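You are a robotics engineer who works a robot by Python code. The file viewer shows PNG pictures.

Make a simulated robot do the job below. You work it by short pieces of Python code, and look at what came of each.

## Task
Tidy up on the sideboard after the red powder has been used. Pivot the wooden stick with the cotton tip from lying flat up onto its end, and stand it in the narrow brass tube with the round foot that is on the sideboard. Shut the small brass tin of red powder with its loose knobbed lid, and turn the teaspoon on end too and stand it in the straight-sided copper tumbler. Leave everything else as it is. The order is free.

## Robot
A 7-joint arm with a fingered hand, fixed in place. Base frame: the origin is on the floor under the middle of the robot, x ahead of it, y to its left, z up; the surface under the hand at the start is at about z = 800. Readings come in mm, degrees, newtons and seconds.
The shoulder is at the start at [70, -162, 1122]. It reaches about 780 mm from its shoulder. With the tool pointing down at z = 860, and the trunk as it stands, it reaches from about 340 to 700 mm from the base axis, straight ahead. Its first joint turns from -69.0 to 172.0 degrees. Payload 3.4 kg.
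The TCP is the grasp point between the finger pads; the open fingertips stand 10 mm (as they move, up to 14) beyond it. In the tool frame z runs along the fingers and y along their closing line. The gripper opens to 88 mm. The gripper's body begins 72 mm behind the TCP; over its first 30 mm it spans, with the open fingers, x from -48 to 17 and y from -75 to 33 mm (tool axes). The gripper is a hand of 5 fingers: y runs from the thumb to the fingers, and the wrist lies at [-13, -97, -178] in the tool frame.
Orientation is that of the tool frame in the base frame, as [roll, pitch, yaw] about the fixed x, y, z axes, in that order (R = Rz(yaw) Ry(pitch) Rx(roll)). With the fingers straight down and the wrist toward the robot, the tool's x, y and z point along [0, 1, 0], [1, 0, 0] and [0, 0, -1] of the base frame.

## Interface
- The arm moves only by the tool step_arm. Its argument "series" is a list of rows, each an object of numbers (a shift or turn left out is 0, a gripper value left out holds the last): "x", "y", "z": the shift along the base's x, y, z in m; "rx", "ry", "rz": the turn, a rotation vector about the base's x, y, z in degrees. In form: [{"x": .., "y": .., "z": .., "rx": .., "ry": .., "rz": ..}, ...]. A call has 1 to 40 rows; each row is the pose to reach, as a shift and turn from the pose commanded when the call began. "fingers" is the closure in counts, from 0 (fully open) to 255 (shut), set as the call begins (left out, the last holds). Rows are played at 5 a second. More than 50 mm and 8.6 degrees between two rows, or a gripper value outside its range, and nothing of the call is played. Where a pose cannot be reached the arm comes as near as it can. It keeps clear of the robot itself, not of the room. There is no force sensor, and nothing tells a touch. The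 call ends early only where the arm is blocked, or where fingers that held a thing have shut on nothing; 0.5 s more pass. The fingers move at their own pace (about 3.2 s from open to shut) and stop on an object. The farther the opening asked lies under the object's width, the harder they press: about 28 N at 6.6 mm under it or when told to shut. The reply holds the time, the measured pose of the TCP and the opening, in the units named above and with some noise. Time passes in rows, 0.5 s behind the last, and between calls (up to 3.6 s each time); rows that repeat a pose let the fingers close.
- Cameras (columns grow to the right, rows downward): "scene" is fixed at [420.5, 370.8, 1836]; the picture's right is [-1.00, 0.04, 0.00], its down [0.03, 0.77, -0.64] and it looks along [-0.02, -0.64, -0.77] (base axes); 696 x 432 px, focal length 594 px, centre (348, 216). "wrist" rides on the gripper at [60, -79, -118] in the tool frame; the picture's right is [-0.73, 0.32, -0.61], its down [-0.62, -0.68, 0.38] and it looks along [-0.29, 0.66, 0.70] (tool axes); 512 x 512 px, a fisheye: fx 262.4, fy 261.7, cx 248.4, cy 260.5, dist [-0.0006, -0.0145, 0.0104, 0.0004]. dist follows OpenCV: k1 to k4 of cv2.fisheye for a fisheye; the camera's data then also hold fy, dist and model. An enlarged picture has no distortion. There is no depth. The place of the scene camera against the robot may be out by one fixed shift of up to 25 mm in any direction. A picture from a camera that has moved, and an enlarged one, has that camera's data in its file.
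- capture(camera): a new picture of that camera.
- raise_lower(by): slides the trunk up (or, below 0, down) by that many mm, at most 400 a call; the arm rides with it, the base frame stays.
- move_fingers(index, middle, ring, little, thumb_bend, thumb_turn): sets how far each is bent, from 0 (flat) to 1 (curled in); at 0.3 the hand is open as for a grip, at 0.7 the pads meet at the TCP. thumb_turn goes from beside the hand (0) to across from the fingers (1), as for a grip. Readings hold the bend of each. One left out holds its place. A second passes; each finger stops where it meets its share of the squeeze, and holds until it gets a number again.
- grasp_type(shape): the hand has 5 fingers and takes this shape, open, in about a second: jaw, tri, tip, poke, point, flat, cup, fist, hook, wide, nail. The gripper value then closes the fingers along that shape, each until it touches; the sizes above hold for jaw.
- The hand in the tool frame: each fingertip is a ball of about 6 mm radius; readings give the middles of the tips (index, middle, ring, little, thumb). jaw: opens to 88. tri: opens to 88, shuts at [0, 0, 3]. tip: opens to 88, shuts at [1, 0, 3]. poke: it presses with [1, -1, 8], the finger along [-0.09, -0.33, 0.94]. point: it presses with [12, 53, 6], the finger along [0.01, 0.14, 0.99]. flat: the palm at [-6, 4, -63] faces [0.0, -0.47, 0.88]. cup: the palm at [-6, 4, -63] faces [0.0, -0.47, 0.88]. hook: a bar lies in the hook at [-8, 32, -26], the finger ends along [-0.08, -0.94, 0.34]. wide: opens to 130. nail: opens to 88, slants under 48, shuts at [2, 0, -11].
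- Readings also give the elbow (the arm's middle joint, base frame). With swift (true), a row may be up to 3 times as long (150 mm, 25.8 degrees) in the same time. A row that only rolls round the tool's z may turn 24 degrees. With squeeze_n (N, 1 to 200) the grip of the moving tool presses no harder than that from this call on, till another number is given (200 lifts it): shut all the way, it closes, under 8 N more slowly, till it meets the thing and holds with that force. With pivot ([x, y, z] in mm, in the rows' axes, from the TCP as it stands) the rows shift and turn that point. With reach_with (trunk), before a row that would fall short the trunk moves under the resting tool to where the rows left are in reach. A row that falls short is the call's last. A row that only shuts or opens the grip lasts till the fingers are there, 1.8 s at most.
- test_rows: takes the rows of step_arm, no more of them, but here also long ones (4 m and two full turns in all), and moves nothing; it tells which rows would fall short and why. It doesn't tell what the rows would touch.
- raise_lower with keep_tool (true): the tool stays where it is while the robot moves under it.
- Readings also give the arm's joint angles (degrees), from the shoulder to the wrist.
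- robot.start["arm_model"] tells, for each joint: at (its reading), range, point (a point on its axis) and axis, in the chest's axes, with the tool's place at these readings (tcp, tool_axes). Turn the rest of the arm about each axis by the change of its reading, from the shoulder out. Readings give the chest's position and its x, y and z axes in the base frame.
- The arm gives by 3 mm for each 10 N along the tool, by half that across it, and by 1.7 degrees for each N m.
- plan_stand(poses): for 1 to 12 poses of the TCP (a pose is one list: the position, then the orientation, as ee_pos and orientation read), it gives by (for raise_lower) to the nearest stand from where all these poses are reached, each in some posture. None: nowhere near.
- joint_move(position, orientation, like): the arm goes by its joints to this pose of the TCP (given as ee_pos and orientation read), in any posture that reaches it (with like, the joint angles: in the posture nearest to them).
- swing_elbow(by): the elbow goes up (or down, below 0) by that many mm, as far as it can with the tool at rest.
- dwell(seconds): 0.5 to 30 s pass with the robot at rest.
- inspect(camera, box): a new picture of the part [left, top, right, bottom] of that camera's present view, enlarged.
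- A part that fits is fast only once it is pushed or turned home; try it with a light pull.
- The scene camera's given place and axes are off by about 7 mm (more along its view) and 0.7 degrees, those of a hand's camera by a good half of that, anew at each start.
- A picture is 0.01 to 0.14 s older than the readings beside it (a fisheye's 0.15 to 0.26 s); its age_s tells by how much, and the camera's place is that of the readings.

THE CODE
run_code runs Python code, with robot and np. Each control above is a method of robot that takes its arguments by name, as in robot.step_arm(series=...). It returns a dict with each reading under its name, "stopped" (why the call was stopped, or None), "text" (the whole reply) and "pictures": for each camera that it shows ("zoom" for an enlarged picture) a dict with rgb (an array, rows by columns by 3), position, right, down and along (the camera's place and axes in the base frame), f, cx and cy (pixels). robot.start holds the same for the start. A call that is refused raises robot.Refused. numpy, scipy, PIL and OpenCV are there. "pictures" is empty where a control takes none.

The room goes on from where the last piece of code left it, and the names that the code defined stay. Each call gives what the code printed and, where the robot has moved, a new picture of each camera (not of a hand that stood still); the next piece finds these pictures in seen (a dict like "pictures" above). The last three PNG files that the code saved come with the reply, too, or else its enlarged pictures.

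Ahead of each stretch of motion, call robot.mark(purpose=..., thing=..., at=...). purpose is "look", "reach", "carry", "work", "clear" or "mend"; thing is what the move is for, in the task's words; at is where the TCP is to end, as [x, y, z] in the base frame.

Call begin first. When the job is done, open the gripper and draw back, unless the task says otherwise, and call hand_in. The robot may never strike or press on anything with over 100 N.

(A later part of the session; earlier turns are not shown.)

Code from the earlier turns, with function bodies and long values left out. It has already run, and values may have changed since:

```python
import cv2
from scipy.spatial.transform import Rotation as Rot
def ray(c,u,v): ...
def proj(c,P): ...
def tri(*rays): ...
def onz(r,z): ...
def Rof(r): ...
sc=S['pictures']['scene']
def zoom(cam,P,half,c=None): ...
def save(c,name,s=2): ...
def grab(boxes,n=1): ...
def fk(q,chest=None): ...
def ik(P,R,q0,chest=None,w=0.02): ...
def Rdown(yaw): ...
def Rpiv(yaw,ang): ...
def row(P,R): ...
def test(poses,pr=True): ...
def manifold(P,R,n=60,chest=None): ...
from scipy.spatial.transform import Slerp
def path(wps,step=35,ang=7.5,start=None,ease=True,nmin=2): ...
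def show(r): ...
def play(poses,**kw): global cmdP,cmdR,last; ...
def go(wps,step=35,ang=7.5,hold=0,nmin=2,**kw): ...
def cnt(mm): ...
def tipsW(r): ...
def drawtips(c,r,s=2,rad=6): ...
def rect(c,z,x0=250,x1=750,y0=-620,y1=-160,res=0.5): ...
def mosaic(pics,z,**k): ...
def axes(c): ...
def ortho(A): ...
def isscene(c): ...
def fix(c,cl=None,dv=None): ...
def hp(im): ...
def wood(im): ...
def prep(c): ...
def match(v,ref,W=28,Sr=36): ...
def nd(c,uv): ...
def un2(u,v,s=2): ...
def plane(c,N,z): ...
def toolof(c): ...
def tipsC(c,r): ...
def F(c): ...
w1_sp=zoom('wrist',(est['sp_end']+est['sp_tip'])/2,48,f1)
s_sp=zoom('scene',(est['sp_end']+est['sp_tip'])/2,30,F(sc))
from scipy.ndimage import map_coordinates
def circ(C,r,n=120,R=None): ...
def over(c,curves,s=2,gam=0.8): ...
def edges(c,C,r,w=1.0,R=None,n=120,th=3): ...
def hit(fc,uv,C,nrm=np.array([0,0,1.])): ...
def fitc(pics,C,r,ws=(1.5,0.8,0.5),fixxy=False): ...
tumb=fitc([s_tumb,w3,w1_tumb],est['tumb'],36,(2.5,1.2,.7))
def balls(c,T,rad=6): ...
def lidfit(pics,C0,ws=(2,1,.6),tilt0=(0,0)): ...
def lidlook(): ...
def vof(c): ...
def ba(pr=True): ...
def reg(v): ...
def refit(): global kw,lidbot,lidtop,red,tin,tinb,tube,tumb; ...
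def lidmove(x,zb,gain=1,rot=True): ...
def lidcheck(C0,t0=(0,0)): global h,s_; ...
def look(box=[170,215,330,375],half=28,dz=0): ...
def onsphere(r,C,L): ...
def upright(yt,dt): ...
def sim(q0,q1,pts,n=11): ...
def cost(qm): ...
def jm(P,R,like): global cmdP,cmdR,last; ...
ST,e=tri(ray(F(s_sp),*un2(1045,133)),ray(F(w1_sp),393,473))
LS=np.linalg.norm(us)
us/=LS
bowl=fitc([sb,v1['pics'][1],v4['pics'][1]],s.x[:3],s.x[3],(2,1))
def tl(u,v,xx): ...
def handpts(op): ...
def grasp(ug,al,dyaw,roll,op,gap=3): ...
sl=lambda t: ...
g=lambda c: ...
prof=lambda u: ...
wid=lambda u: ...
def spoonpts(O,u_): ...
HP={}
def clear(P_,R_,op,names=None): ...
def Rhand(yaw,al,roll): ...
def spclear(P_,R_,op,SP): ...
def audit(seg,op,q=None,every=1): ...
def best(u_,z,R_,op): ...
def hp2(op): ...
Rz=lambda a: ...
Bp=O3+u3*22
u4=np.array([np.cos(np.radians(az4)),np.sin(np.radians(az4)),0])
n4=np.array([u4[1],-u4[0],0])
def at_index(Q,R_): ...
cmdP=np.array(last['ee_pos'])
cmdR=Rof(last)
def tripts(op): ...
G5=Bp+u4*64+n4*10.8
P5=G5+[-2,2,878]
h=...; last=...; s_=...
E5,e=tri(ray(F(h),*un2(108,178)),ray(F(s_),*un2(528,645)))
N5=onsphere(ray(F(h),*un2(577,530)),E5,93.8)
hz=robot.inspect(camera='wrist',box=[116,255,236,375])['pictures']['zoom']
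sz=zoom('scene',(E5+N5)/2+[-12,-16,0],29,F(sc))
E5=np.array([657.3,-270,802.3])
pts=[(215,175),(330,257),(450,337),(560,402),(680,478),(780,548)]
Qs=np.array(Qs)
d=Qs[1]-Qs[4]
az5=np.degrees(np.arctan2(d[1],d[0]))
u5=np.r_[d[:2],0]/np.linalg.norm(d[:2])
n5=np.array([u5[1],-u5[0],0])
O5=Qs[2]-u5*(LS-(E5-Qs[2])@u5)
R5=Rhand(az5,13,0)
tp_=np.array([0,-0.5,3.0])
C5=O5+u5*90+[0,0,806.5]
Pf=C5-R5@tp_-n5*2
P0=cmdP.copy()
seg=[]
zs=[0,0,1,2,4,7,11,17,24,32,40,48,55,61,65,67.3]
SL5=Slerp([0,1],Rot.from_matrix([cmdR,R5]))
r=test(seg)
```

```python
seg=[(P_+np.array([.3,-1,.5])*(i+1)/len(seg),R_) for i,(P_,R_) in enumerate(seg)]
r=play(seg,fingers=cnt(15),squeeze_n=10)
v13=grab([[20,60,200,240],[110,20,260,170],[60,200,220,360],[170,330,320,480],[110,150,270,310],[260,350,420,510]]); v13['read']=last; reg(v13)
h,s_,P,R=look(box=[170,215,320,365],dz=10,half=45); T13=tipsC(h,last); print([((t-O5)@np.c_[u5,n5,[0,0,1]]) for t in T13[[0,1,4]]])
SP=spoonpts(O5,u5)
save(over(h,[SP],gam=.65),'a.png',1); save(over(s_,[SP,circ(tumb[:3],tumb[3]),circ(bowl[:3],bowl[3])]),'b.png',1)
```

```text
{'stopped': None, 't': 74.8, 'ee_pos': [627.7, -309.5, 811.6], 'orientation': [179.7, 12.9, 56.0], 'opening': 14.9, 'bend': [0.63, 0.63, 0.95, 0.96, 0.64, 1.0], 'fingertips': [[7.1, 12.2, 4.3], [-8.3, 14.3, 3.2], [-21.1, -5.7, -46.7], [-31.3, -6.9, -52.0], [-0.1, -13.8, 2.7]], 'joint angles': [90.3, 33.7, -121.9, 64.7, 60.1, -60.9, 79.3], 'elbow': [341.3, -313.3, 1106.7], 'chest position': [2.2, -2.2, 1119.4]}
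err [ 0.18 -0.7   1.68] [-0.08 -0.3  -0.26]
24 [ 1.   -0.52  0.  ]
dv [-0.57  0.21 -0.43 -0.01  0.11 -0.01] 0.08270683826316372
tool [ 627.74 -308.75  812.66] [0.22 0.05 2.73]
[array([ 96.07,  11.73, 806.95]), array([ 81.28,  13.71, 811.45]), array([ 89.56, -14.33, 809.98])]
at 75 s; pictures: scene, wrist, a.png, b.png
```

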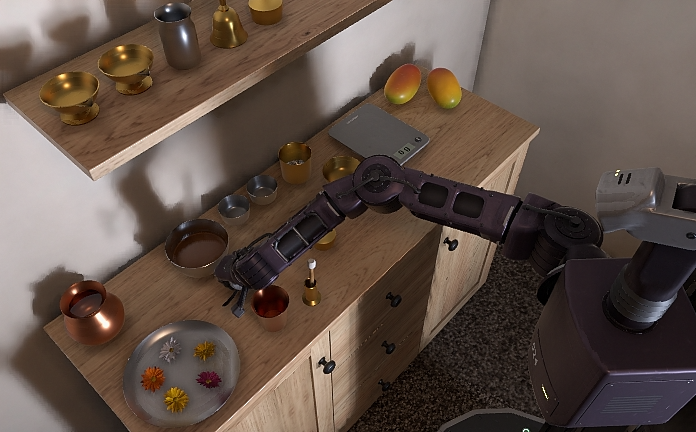

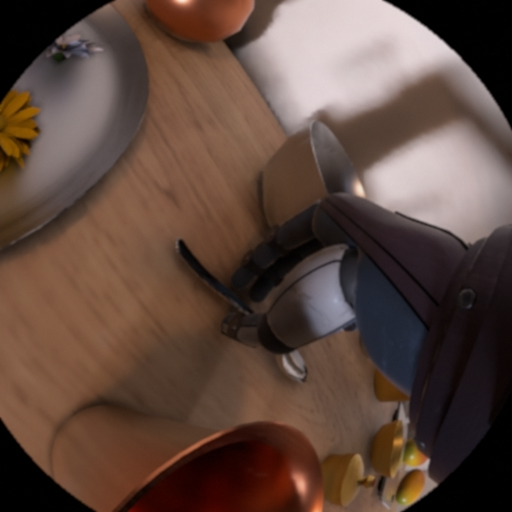

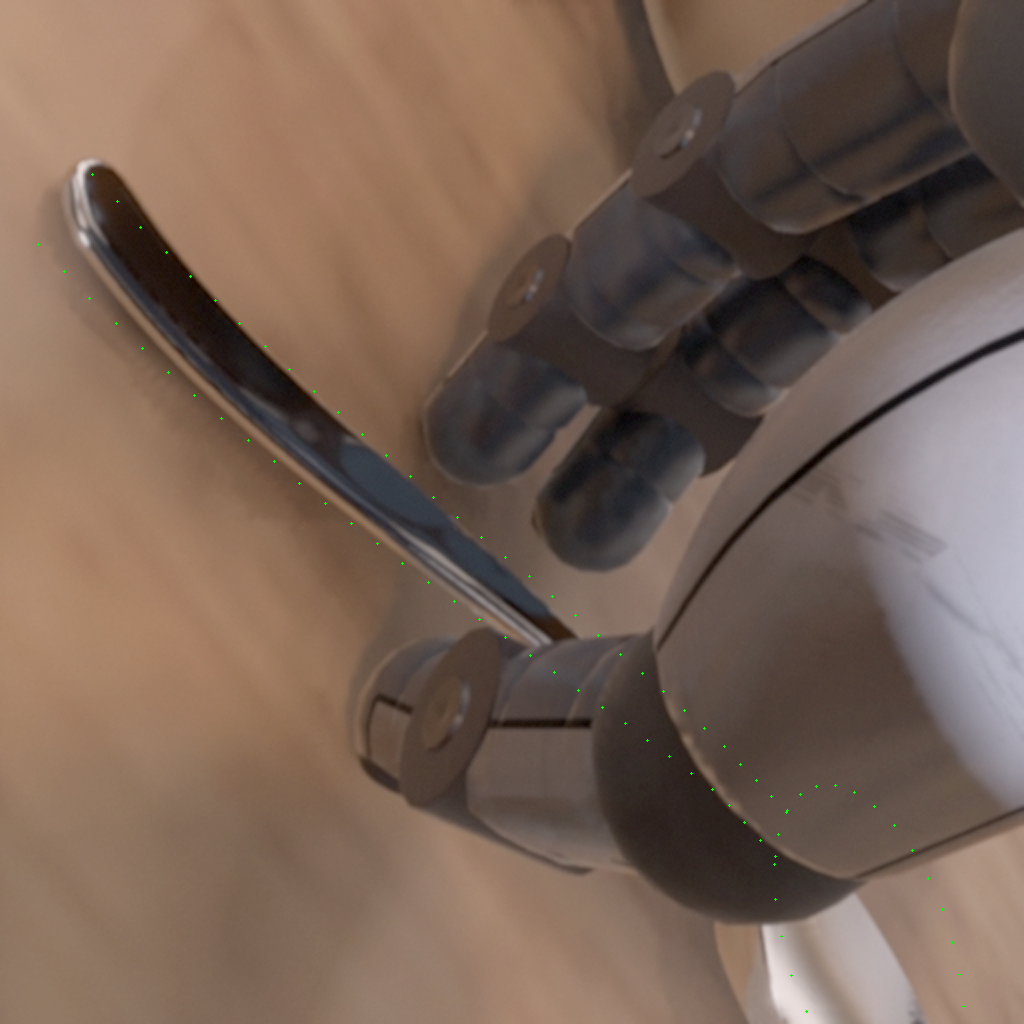

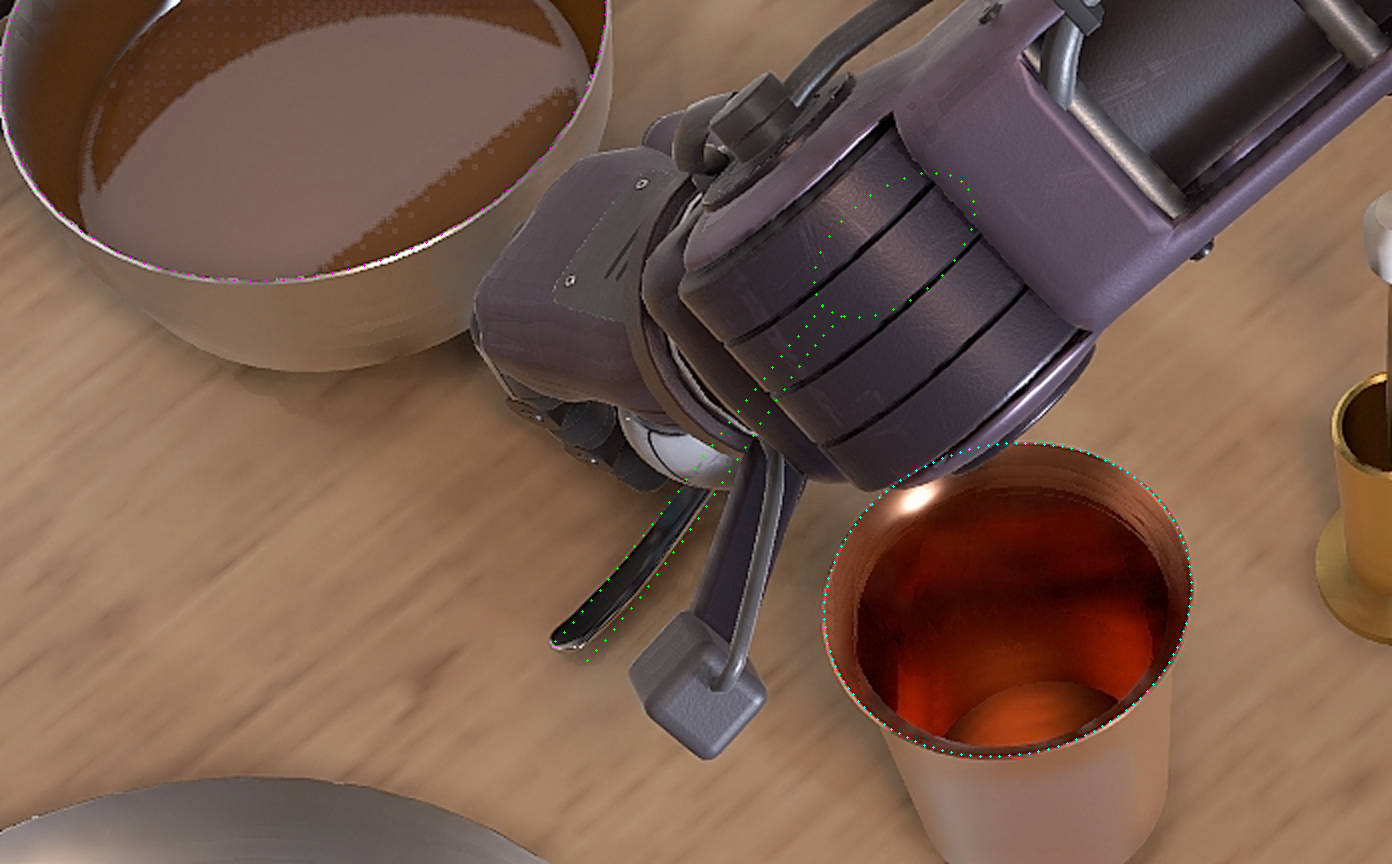

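```python
p=cmdP.copy(); R_=cmdR.copy()
seg=[(p-n5*a+[0,0,dz],R_) for a,dz in ((1,-1.5),(3.5,-1.5),(6,-0.7),(8,0))]
print([clear(*s,'t14',['bowl','tumb']) for s in seg])
r=play(seg)
h,s_,P,R=look(box=[165,225,325,395],dz=10,half=45); T13=tipsC(h,last); print([((t-O5)@np.c_[u5,n5,[0,0,1]]) for t in T13[[0,1,4]]])
save(over(h,[],gam=.65),'a.png',1); save(over(s_,[circ(tumb[:3],tumb[3]),circ(bowl[:3],bowl[3])]),'b.png',1)
```

```text
[{'bowl': (8.2, 'm1'), 'tumb': (18.6, 'thenar')}, {'bowl': (10.6, 'm1'), 'tumb': (17.3, 'thenar')}, {'bowl': (13.1, 'm1'), 'tumb': (16.7, 'thenar')}, {'bowl': (15.0, 'm1'), 'tumb': (16.5, 'thenar')}]
{'stopped': None, 't': 75.8, 'ee_pos': [622.0, -304.0, 812.2], 'orientation': [179.7, 12.9, 56.0], 'opening': 15.6, 'bend': [0.63, 0.63, 0.95, 0.96, 0.63, 1.0], 'fingertips': [[8.3, 13.1, 2.0], [-8.3, 14.3, 3.2], [-21.1, -5.7, -46.7], [-31.3, -6.9, -52.0], [-0.1, -13.8, 2.7]], 'joint angles': [90.8, 34.3, -122.0, 67.6, 58.9, -62.0, 81.4], 'elbow': [340.5, -315.1, 1103.2], 'chest position': [2.4, -2.2, 1119.3]}
err [1.14 0.36 2.28] [-0.08 -0.3  -0.26]
tool [ 621.82 -301.98  809.74] [ 0.97  2.39 -0.19]
[array([100.1 ,   3.96, 806.04]), array([ 83.64,   5.04, 808.56]), array([ 91.92, -23.  , 807.03])]
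at 76 s; pictures: scene, wrist, a.png, b.png
```

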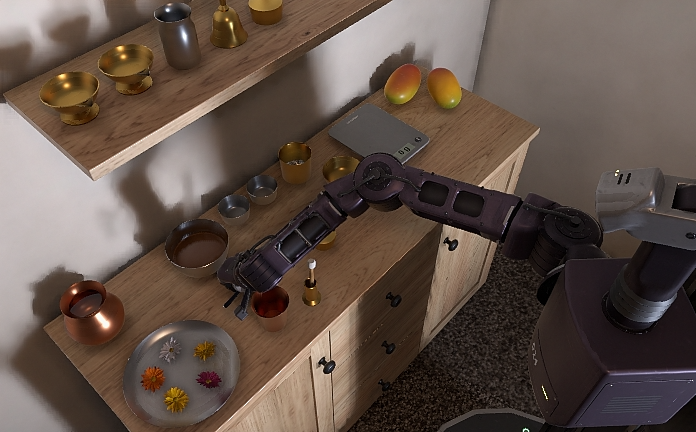

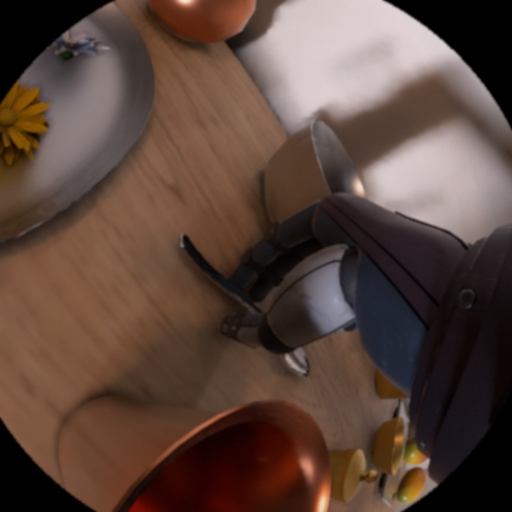

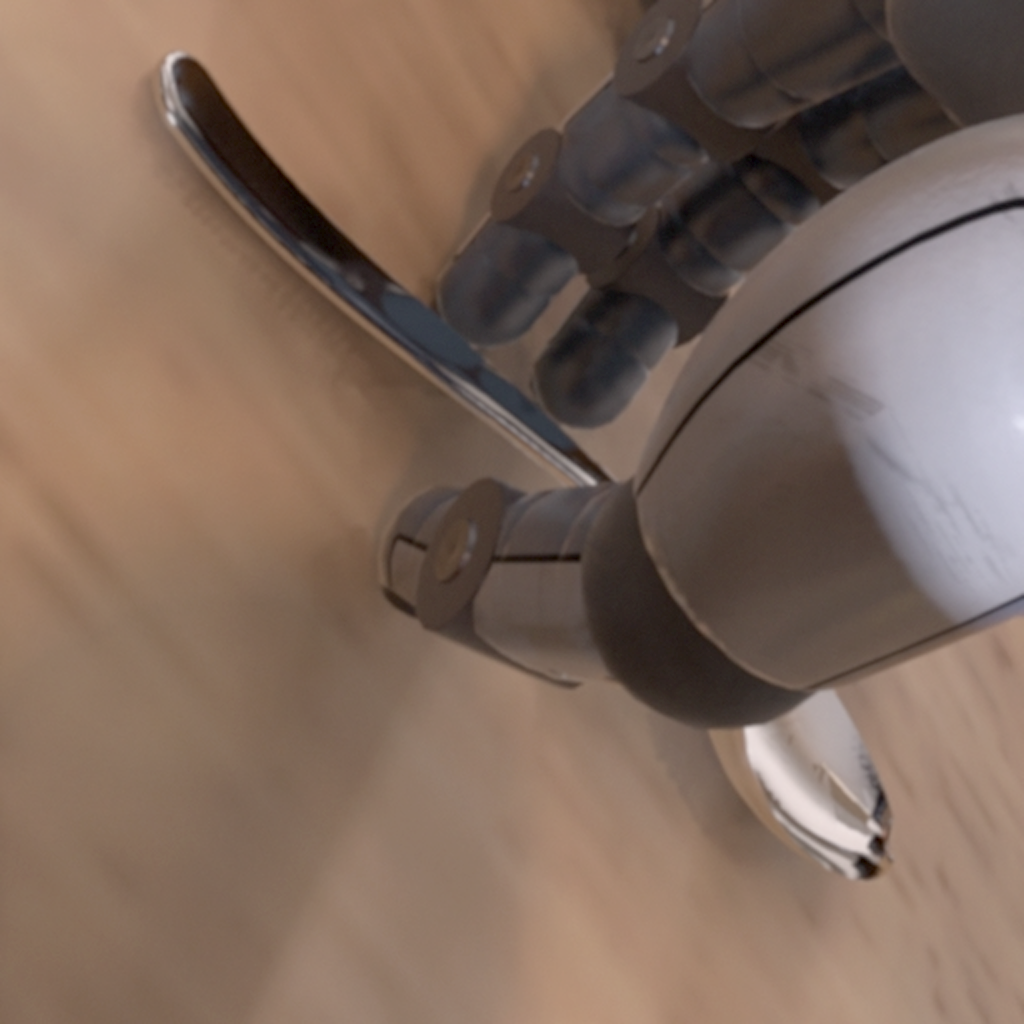

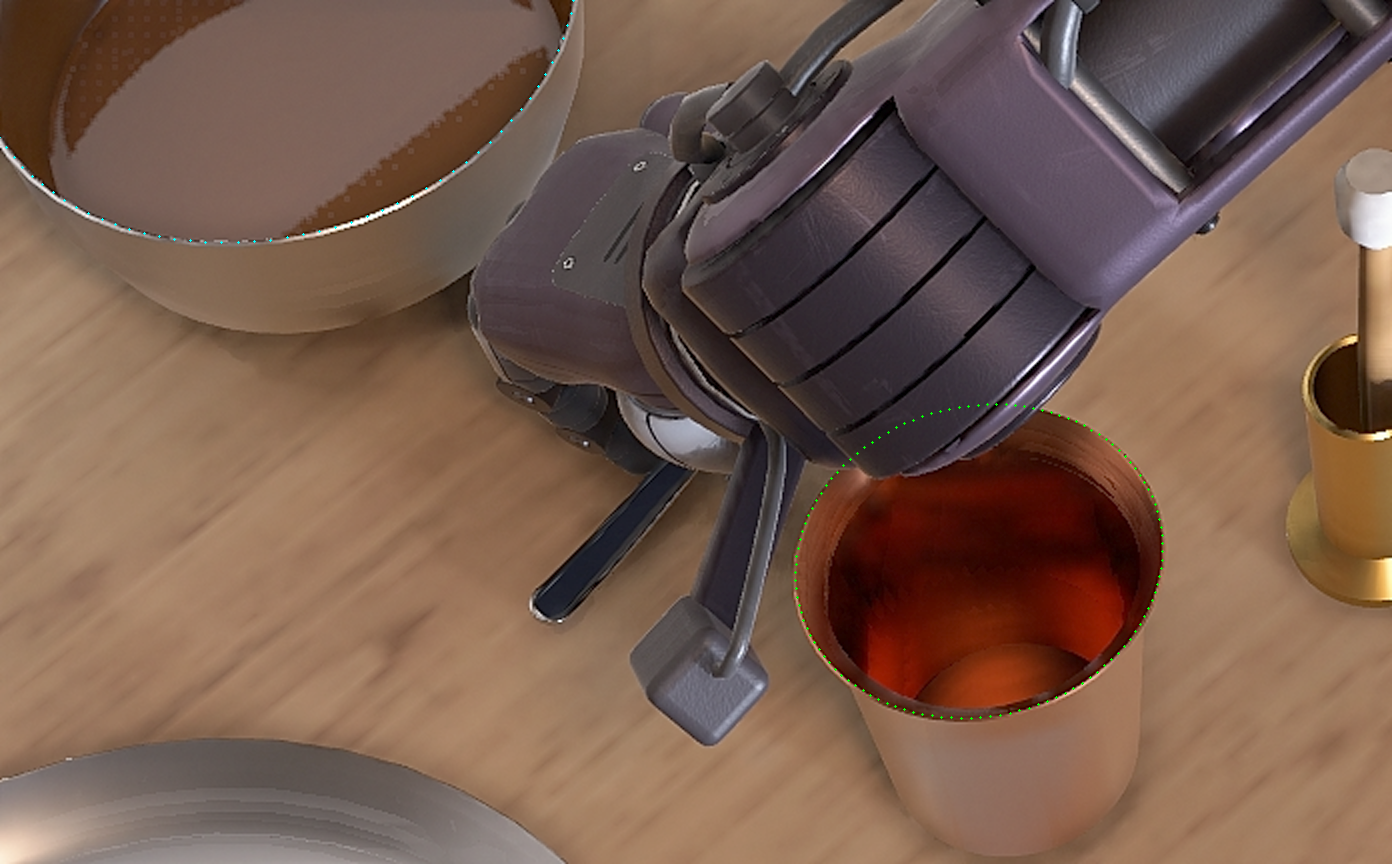

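```python
r=robot.dwell(seconds=0.8); last=r; show(r)
v14=grab([[20,60,200,240],[110,20,260,170],[60,200,220,360],[170,330,320,480],[110,150,270,310],[260,350,420,510]]); v14['read']=last; reg(v14)
h,s_,P,R=look(box=[165,225,325,395],dz=10,half=30); T13=tipsC(h,last); print([((t-O5)@np.c_[u5,n5,[0,0,1]]) for t in T13[[0,1,4]]])
save(over(h,[],gam=.65),'a.png',1); save(over(s_,[circ(tumb[:3],tumb[3]),circ(bowl[:3],bowl[3])]),'b.png',1)
```

```text
{'stopped': None, 't': 76.6, 'ee_pos': [622.0, -303.9, 812.3], 'orientation': [179.7, 12.9, 56.0], 'opening': 15.1, 'bend': [0.64, 0.63, 0.95, 0.96, 0.63, 1.0], 'fingertips': [[6.8, 13.1, 2.9], [-8.3, 14.3, 3.2], [-21.1, -5.7, -46.7], [-31.3, -6.9, -52.0], [-0.1, -13.8, 2.7]], 'joint angles': [90.8, 34.3, -122.0, 67.6, 59.0, -62.0, 81.3], 'elbow': [338.3, -315.2, 1105.5], 'chest position': [2.5, -2.1, 1119.3]}
22 [1.57 6.83 0.  ]
dv [-0.39 -1.98  2.05  0.03  0.06 -0.02] 0.09957952942565981
tool [ 621.7  -301.69  809.82] [ 0.85  2.67 -0.1 ]
[array([ 98.61,   3.69, 805.56]), array([ 83.81,   4.78, 808.63]), array([ 92.08, -23.26, 807.13])]
at 77 s; pictures: scene, wrist, a.png, b.png
```

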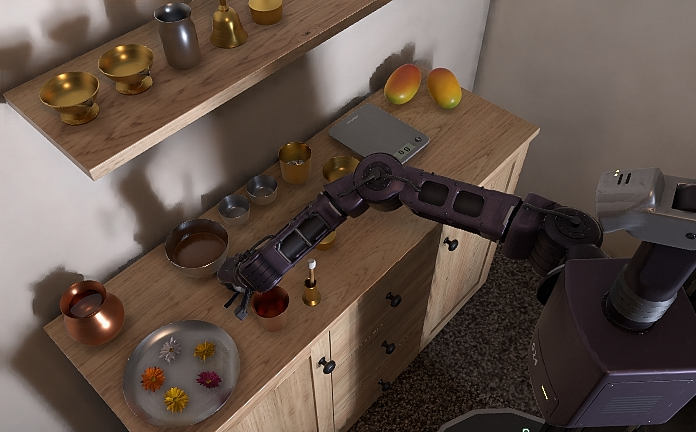

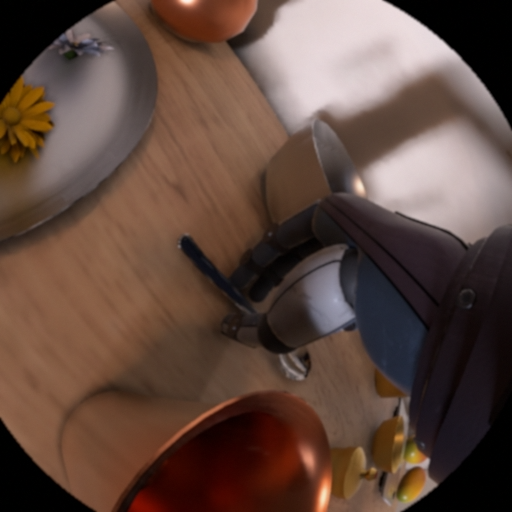

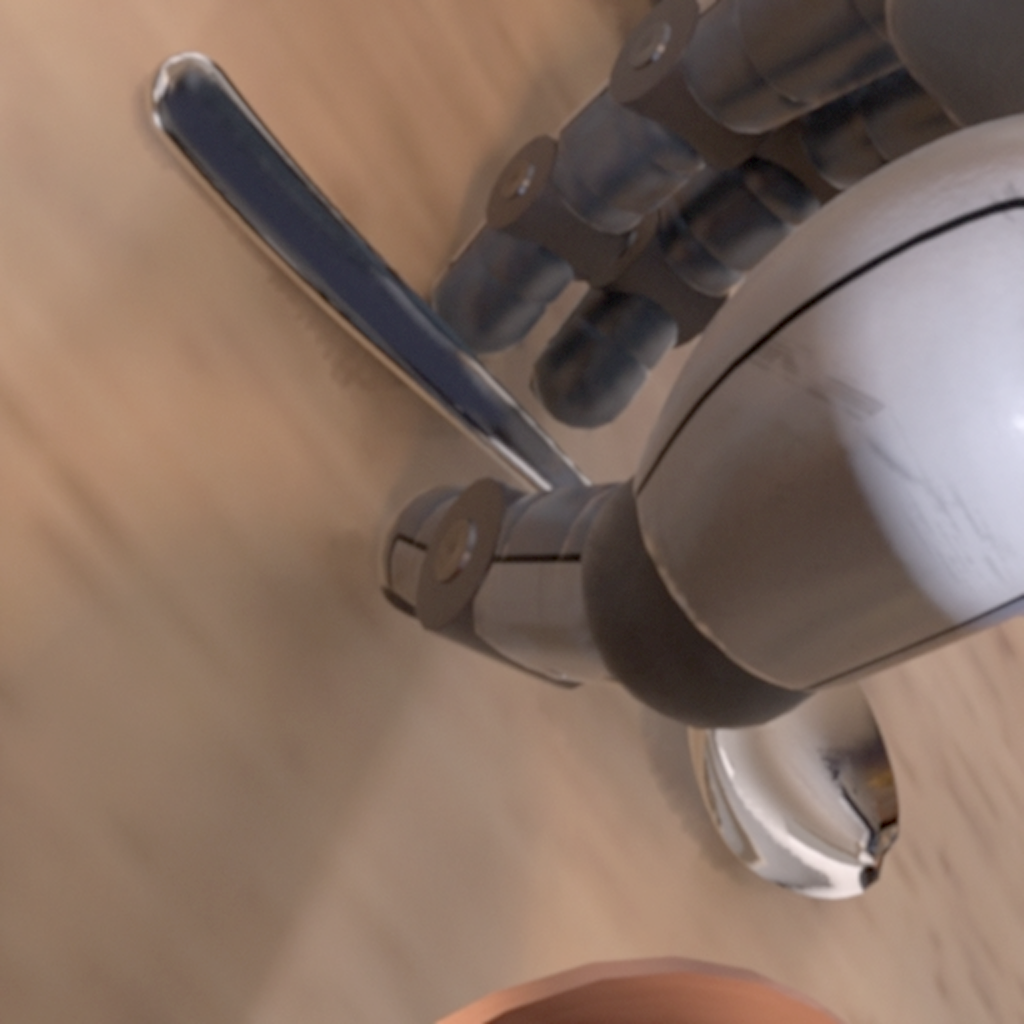

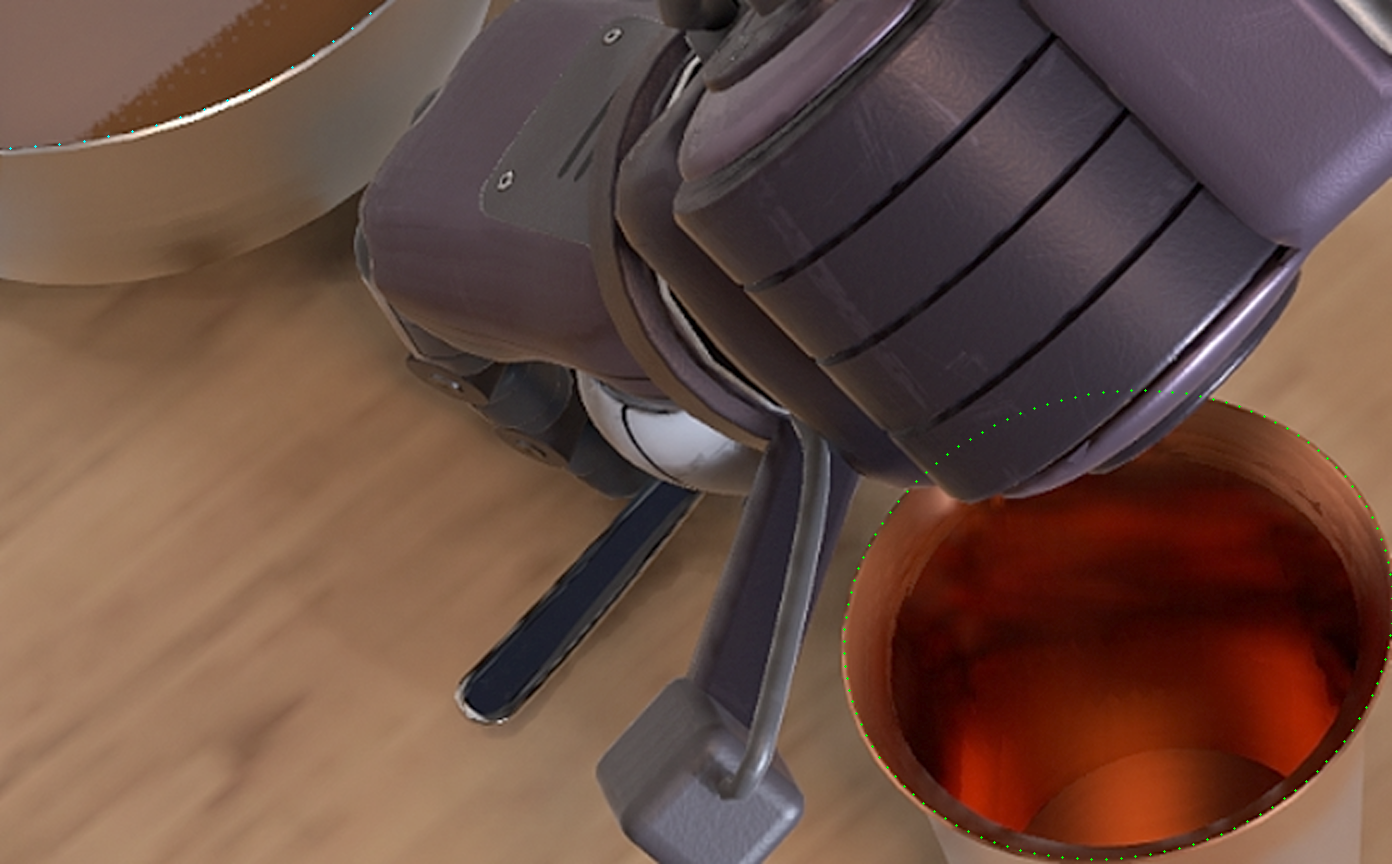

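```python
def silh(c,O,u_,us_,zf=prof,w=8):
    fc=F(c); g=cv2.GaussianBlur(c['rgb'].astype(np.float32),(0,0),0.7); out=[]; ds=np.linspace(-w,w,161); strip=[]
    for a in us_:
        C=np.r_[O[:2],0]+u_*a+[0,0,zf(a)]; v=fc['position']-C; v-=u_*(v@u_); v/=np.linalg.norm(v); b=np.cross(u_,v)
        uv=proj(fc,C+ds[:,None]*b); strip.append(np.stack([map_coordinates(g[...,k],[uv[:,1],uv[:,0]],order=1,mode='nearest') for k in range(3)],-1))
    print('lateral angle',np.degrees(np.arccos(v[2])))
    im=(255*(np.array(strip).transpose(1,0,2)/255)**.7).astype(np.uint8).copy()
    for k in (40,80,120): im[k,::6]=(0,255,0)
    for k in range(0,im.shape[1],100): im[::6,k]=(0,255,255)
    return im
E6=onz(ray(F(s_),*un2(470,714)),802.2); print(E6,onz(ray(F(h),*un2(172,64)),802.2))
T6=onsphere(ray(F(h),*un2(885,865)),E6,139.1); print(T6,onz(ray(F(h),*un2(885,865)),809.5))
T6=onz(ray(F(h),*un2(885,865)),809.5)
d=E6-T6; az6=np.degrees(np.arctan2(d[1],d[0])); u6=np.r_[d[:2],0]/np.linalg.norm(d[:2]); n6=np.array([u6[1],-u6[0],0]); O6=E6-u6*LS; O6[2]=0; print(az6)
uu=np.arange(40,145,.1)
save(np.vstack([silh(s_sp,ST,us,uu),silh(w1_sp,ST,us,uu),silh(s_,O6,u6,uu),silh(h,O6,u6,uu)]),'a.png',1.5)
Tt=T13+v14['dv'][:3]; print([((t-O6)@np.c_[u6,n6,[0,0,1]]) for t in Tt[[0,1,4]]])
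```

```text
[ 653.77 -266.81  802.2 ] [ 655.21 -268.01  802.2 ]
[ 569.13 -377.01  808.69] [ 569.39 -375.53  809.5 ]
52.182666850337
lateral angle 31.866252506230712
lateral angle 46.88374682596283
lateral angle 28.779449211204383
lateral angle 38.83041006093601
[array([ 96.64,   9.66, 807.61]), array([ 81.96,  11.82, 810.68]), array([ 88.18, -16.75, 809.19])]
at 77 s; pictures: a.png
```

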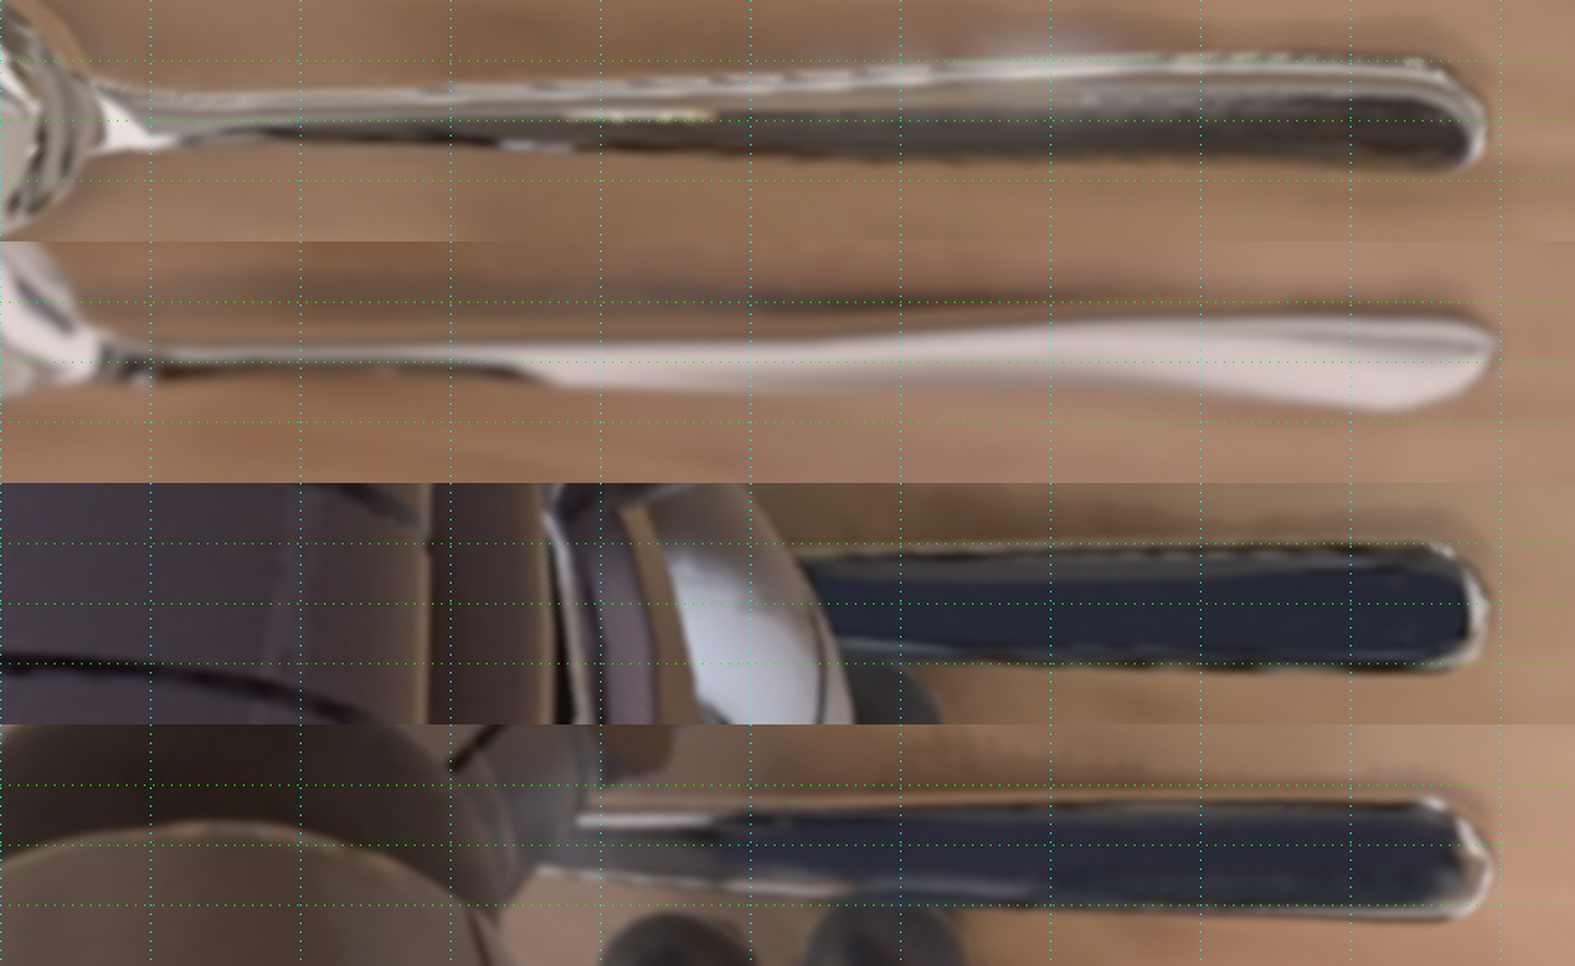

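```python
Cc=cmdP+cmdR@tp_; R6=Rhand(52.5,12.5,6)
C6=Cc-u6*3.0+n6*3.3+[0,0,-2.4]; P6=C6-R6@tp_; print(clear(P6+[0,0,2],R6,'t14'))
robot.mark(purpose='reach',thing='teaspoon',at=P6.round(1).tolist())
r=go([(P6,R6)],step=3,ang=3.5,hold=1)
v15=grab([[20,60,200,240],[110,20,260,170],[60,200,220,360],[170,330,320,480],[110,150,270,310],[260,350,420,510]]); v15['read']=last; reg(v15)
h,s_,P,R=look(box=[165,225,325,395],dz=10,half=30); Tt=tipsC(h,last)+v15['dv'][:3]; print([((t-O6)@np.c_[u6,n6,[0,0,1]]) for t in Tt[[0,1,4]]])
save(over(h,[],gam=.65),'a.png',.8); save(over(s_,[circ(tumb[:3],tumb[3]),circ(bowl[:3],bowl[3])]),'b.png',.7)
```

```text
{'bowl': (14.3, 'm1'), 'stick': (62.0, 'wrist'), 'tube': (79.9, 'thenar'), 'tin': (144.8, 'l2'), 'plate': (67.6, 'cam'), 'tumb': (9.3, 'thenar'), 'top': (-1.0, 't3')}
{'stopped': None, 't': 77.9, 'ee_pos': [620.4, -307.6, 812.5], 'orientation': [174.0, 12.2, 51.2], 'opening': 15.2, 'bend': [0.63, 0.63, 0.95, 0.96, 0.63, 1.0], 'fingertips': [[7.5, 14.0, 2.6], [-8.3, 14.3, 3.2], [-21.1, -5.7, -46.7], [-31.3, -6.9, -52.0], [0.2, -14.5, 2.8]], 'joint angles': [90.4, 34.3, -123.1, 70.5, 52.2, -64.9, 91.3], 'elbow': [337.9, -316.8, 1107.2], 'chest position': [-0.8, -0.8, 1118.7]}
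err [-0.98  1.04  4.93] [ 0.27 -0.03 -0.  ]
16 [0.83 0.94 0.  ]
dv [-0.84 -0.36  0.34 -0.02 -0.06  0.01] 0.07561781365885167
tool [ 621.4  -306.17  811.61] [0.02 2.47 4.05]
[array([ 93.92,  12.44, 809.28]), array([ 78.35,  12.53, 812.06]), array([ 86.6 , -16.01, 807.71])]
at 78 s; pictures: scene, wrist, a.png, b.png
```

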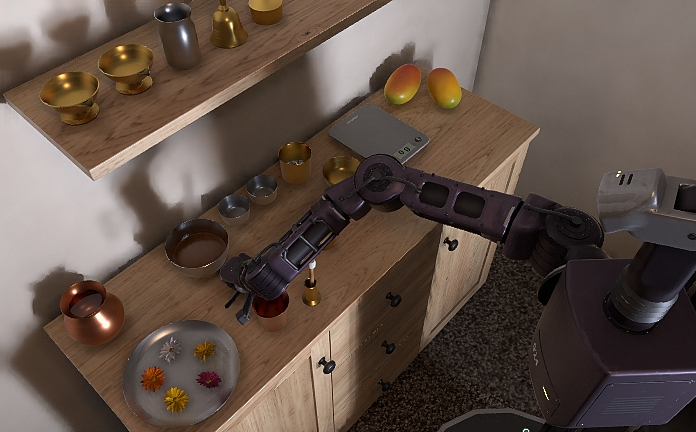

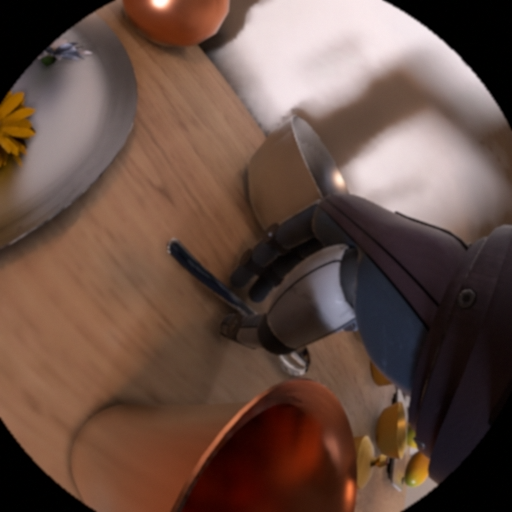

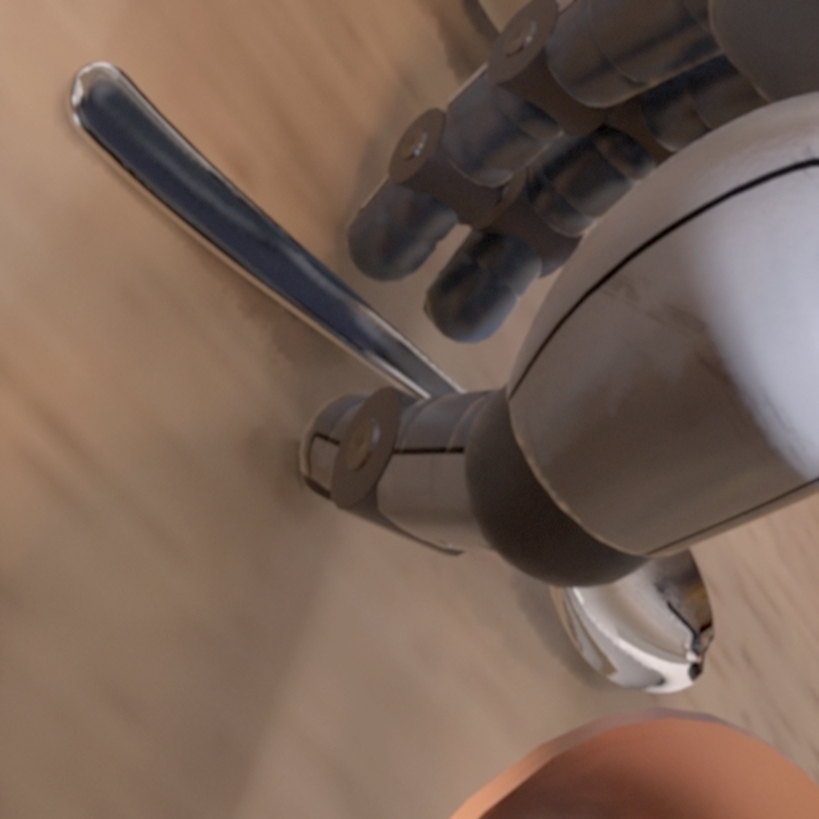

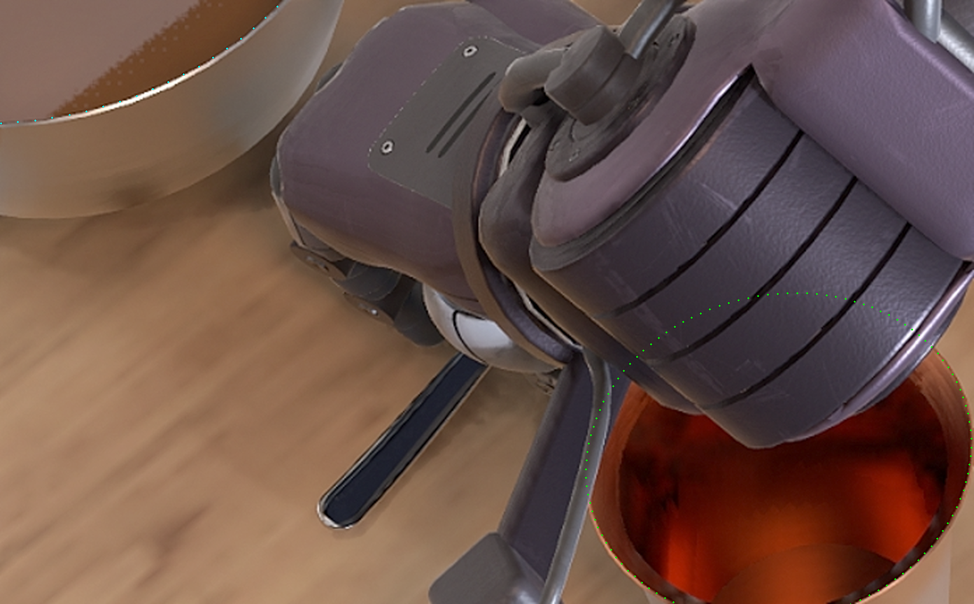

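```python
p=cmdP.copy()
seg=[(p-u6*a+n6*b+[0,0,dz],R6) for a,b,dz in ((0.5,0,4),(4,.7,5),(7.5,1.2,4.5),(8,1.3,3.6))]
r=play(seg)
r=play([(cmdP,cmdR)],fingers=255,squeeze_n=6)
v16=grab([[20,60,200,240],[110,20,260,170],[60,200,220,360],[170,330,320,480],[110,150,270,310],[260,350,420,510]]); v16['read']=last; reg(v16)
h,s_,P,R=look(box=[155,225,325,395],dz=10,half=30); Tt=tipsC(h,last)+v16['dv'][:3]; print([((t-O6)@np.c_[u6,n6,[0,0,1]]) for t in Tt[[0,1,4]]])
hgrip=h
save(over(h,[],gam=.65),'a.png',1); save(over(s_,[circ(tumb[:3],tumb[3]),circ(bowl[:3],bowl[3])]),'b.png',.7)
```

```text
{'stopped': None, 't': 79.0, 'ee_pos': [616.7, -315.4, 813.3], 'orientation': [173.8, 12.3, 51.2], 'opening': 14.0, 'bend': [0.63, 0.63, 0.95, 0.96, 0.64, 1.0], 'fingertips': [[7.5, 14.0, 2.6], [-8.3, 14.3, 3.2], [-21.1, -5.7, -46.7], [-31.3, -6.9, -52.0], [0.1, -14.0, 3.6]], 'joint angles': [90.8, 35.8, -123.3, 72.0, 51.5, -65.0, 91.5], 'elbow': [335.7, -322.9, 1106.9], 'chest position': [1.1, -1.6, 1119.3]}
err [-0.8   0.36  2.13] [ 0.07 -0.12  0.04]
{'stopped': None, 't': 80.4, 'ee_pos': [617.2, -316.2, 811.7], 'orientation': [173.8, 12.3, 51.2], 'opening': 2.1, 'bend': [0.68, 0.68, 0.98, 0.99, 0.7, 1.0], 'fingertips': [[6.7, 8.2, 2.8], [-7.0, 7.6, 3.0], [-21.1, -6.2, -49.9], [-30.3, -7.8, -54.6], [-0.3, -7.7, 3.3]], 'joint angles': [90.7, 35.8, -123.3, 72.0, 51.4, -65.0, 91.5], 'elbow': [335.7, -322.9, 1106.9], 'chest position': [1.3, -1.7, 1119.3]}
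err [-0.3  -0.44  0.53] [ 0.07 -0.12  0.04]
17 [2.11 4.91 0.  ]
dv [-1.14  0.28  1.82 -0.06 -0.04 -0.02] 0.10155616491500466
tool [ 617.99 -315.39  809.65] [ 0.49  0.37 -1.51]
[array([ 84.  ,   9.01, 808.16]), array([ 70.57,   8.18, 810.84]), array([ 76.99,  -6.89, 807.54])]
at 80 s; pictures: scene, wrist, a.png, b.png
```

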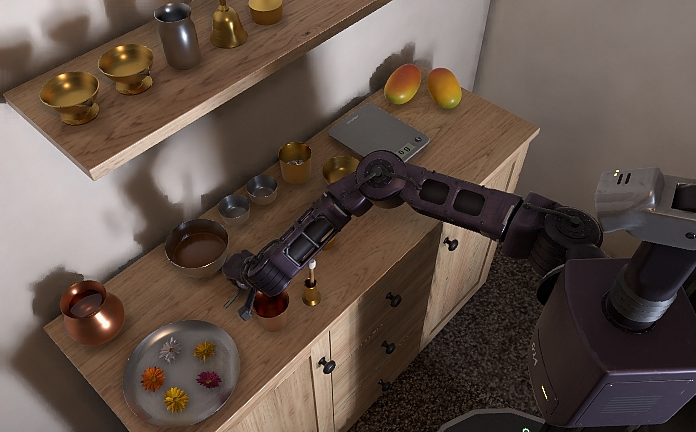

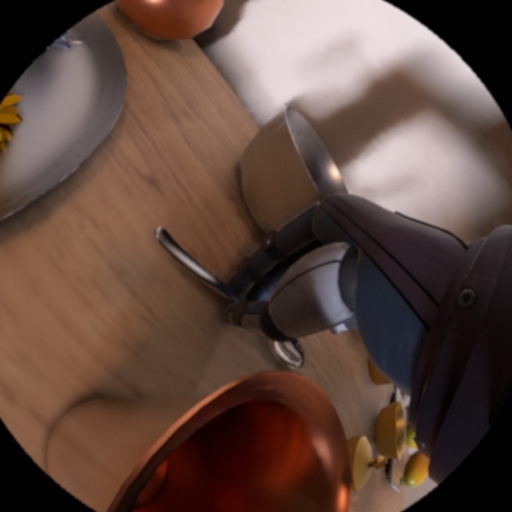

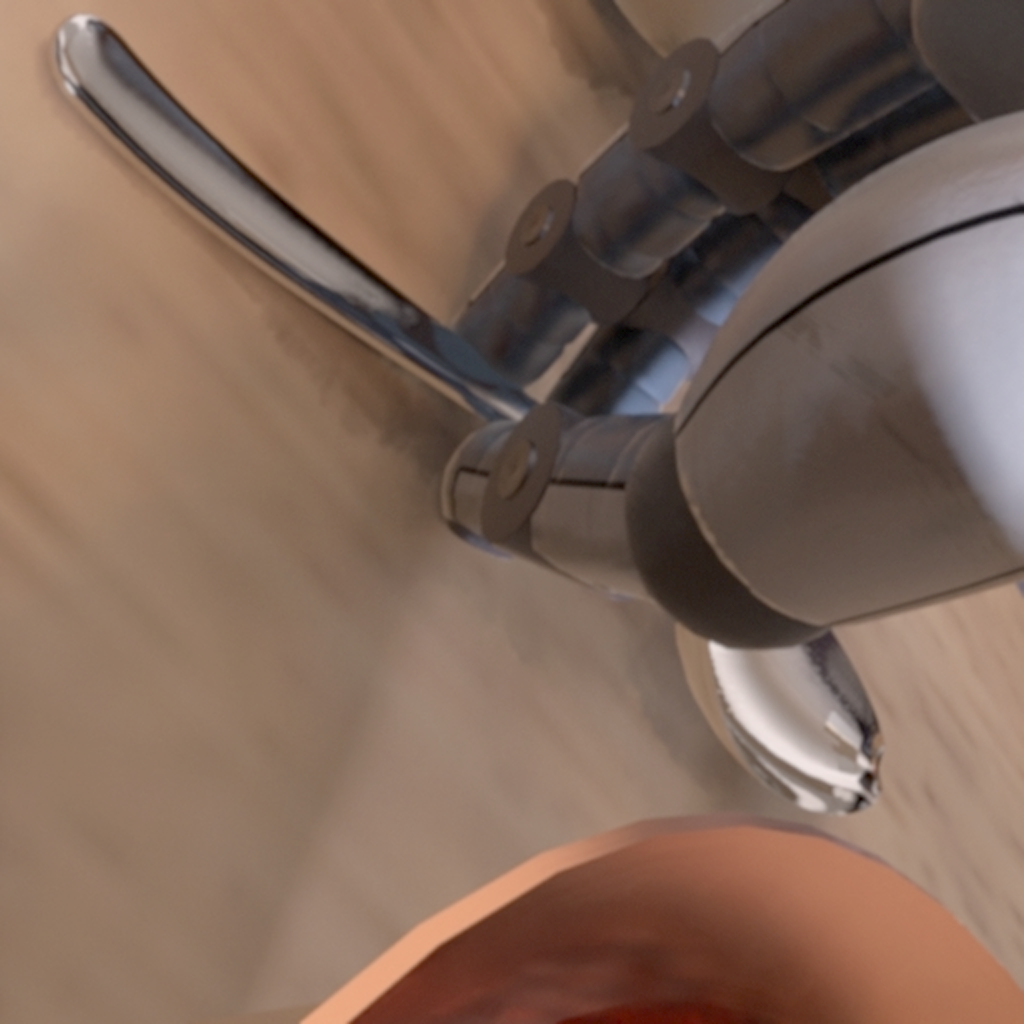

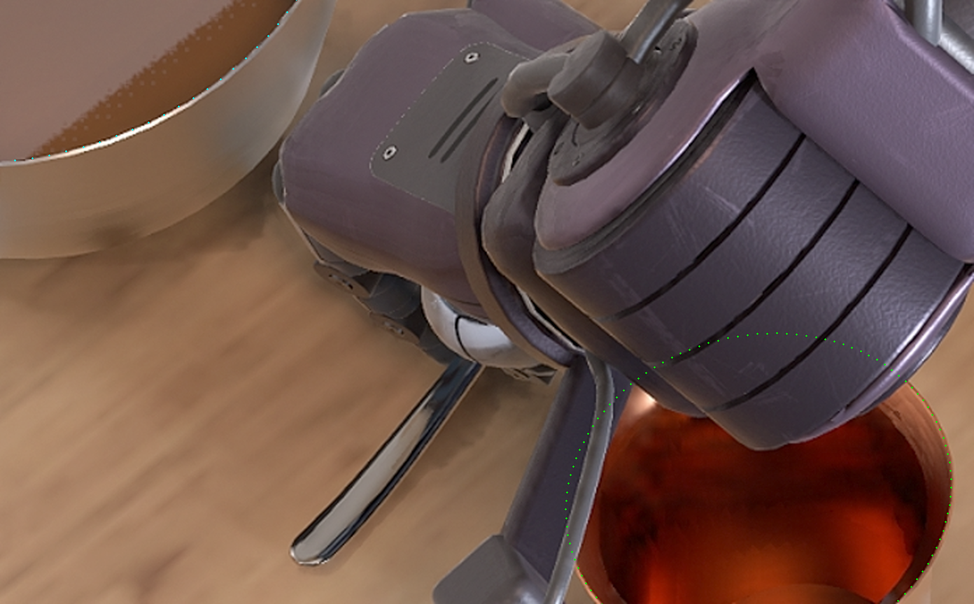

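```python
robot.mark(purpose='carry',thing='teaspoon',at=[570,-224,895])
p=cmdP.copy(); R_=cmdR.copy()
seg=[(p+[0,0,dz]+n6*dz*.08,R_) for dz in (2,8,16,24,30)]
print([clear(*s,'t4',['bowl','tumb']) for s in seg[::2]])
r=play(seg)
h,s_,P,R=look(box=[155,225,325,395],dz=10,half=45)
save(over(h,[],gam=.65),'a.png',1); save(over(s_,[circ(tumb[:3],tumb[3]),circ(bowl[:3],bowl[3])]),'b.png',1)
```

```text
[{'bowl': (15.2, 'm1'), 'tumb': (13.5, 'thenar')}, {'bowl': (14.1, 'm1'), 'tumb': (23.1, 't1')}, {'bowl': (14.3, 'm1'), 'tumb': (24.6, 't1')}]
{'stopped': None, 't': 81.9, 'ee_pos': [618.6, -317.9, 842.7], 'orientation': [173.8, 12.3, 51.2], 'opening': 2.0, 'bend': [0.68, 0.7, 1.0, 1.0, 0.7, 1.0], 'fingertips': [[7.1, 7.2, 3.6], [-6.7, 6.5, 2.5], [-21.3, -4.0, -54.8], [-31.3, -4.5, -59.1], [-1.5, -5.9, 1.7]], 'joint angles': [94.4, 36.8, -123.5, 74.0, 53.5, -66.6, 89.5], 'elbow': [328.9, -327.1, 1123.4], 'chest position': [2.0, -1.4, 1122.4]}
err [-0.8  -0.67  1.53] [ 0.07 -0.12  0.04]
tool [ 618.71 -317.16  840.27] [-0.69  0.07 -0.89]
at 82 s; pictures: scene, wrist, a.png, b.png
```

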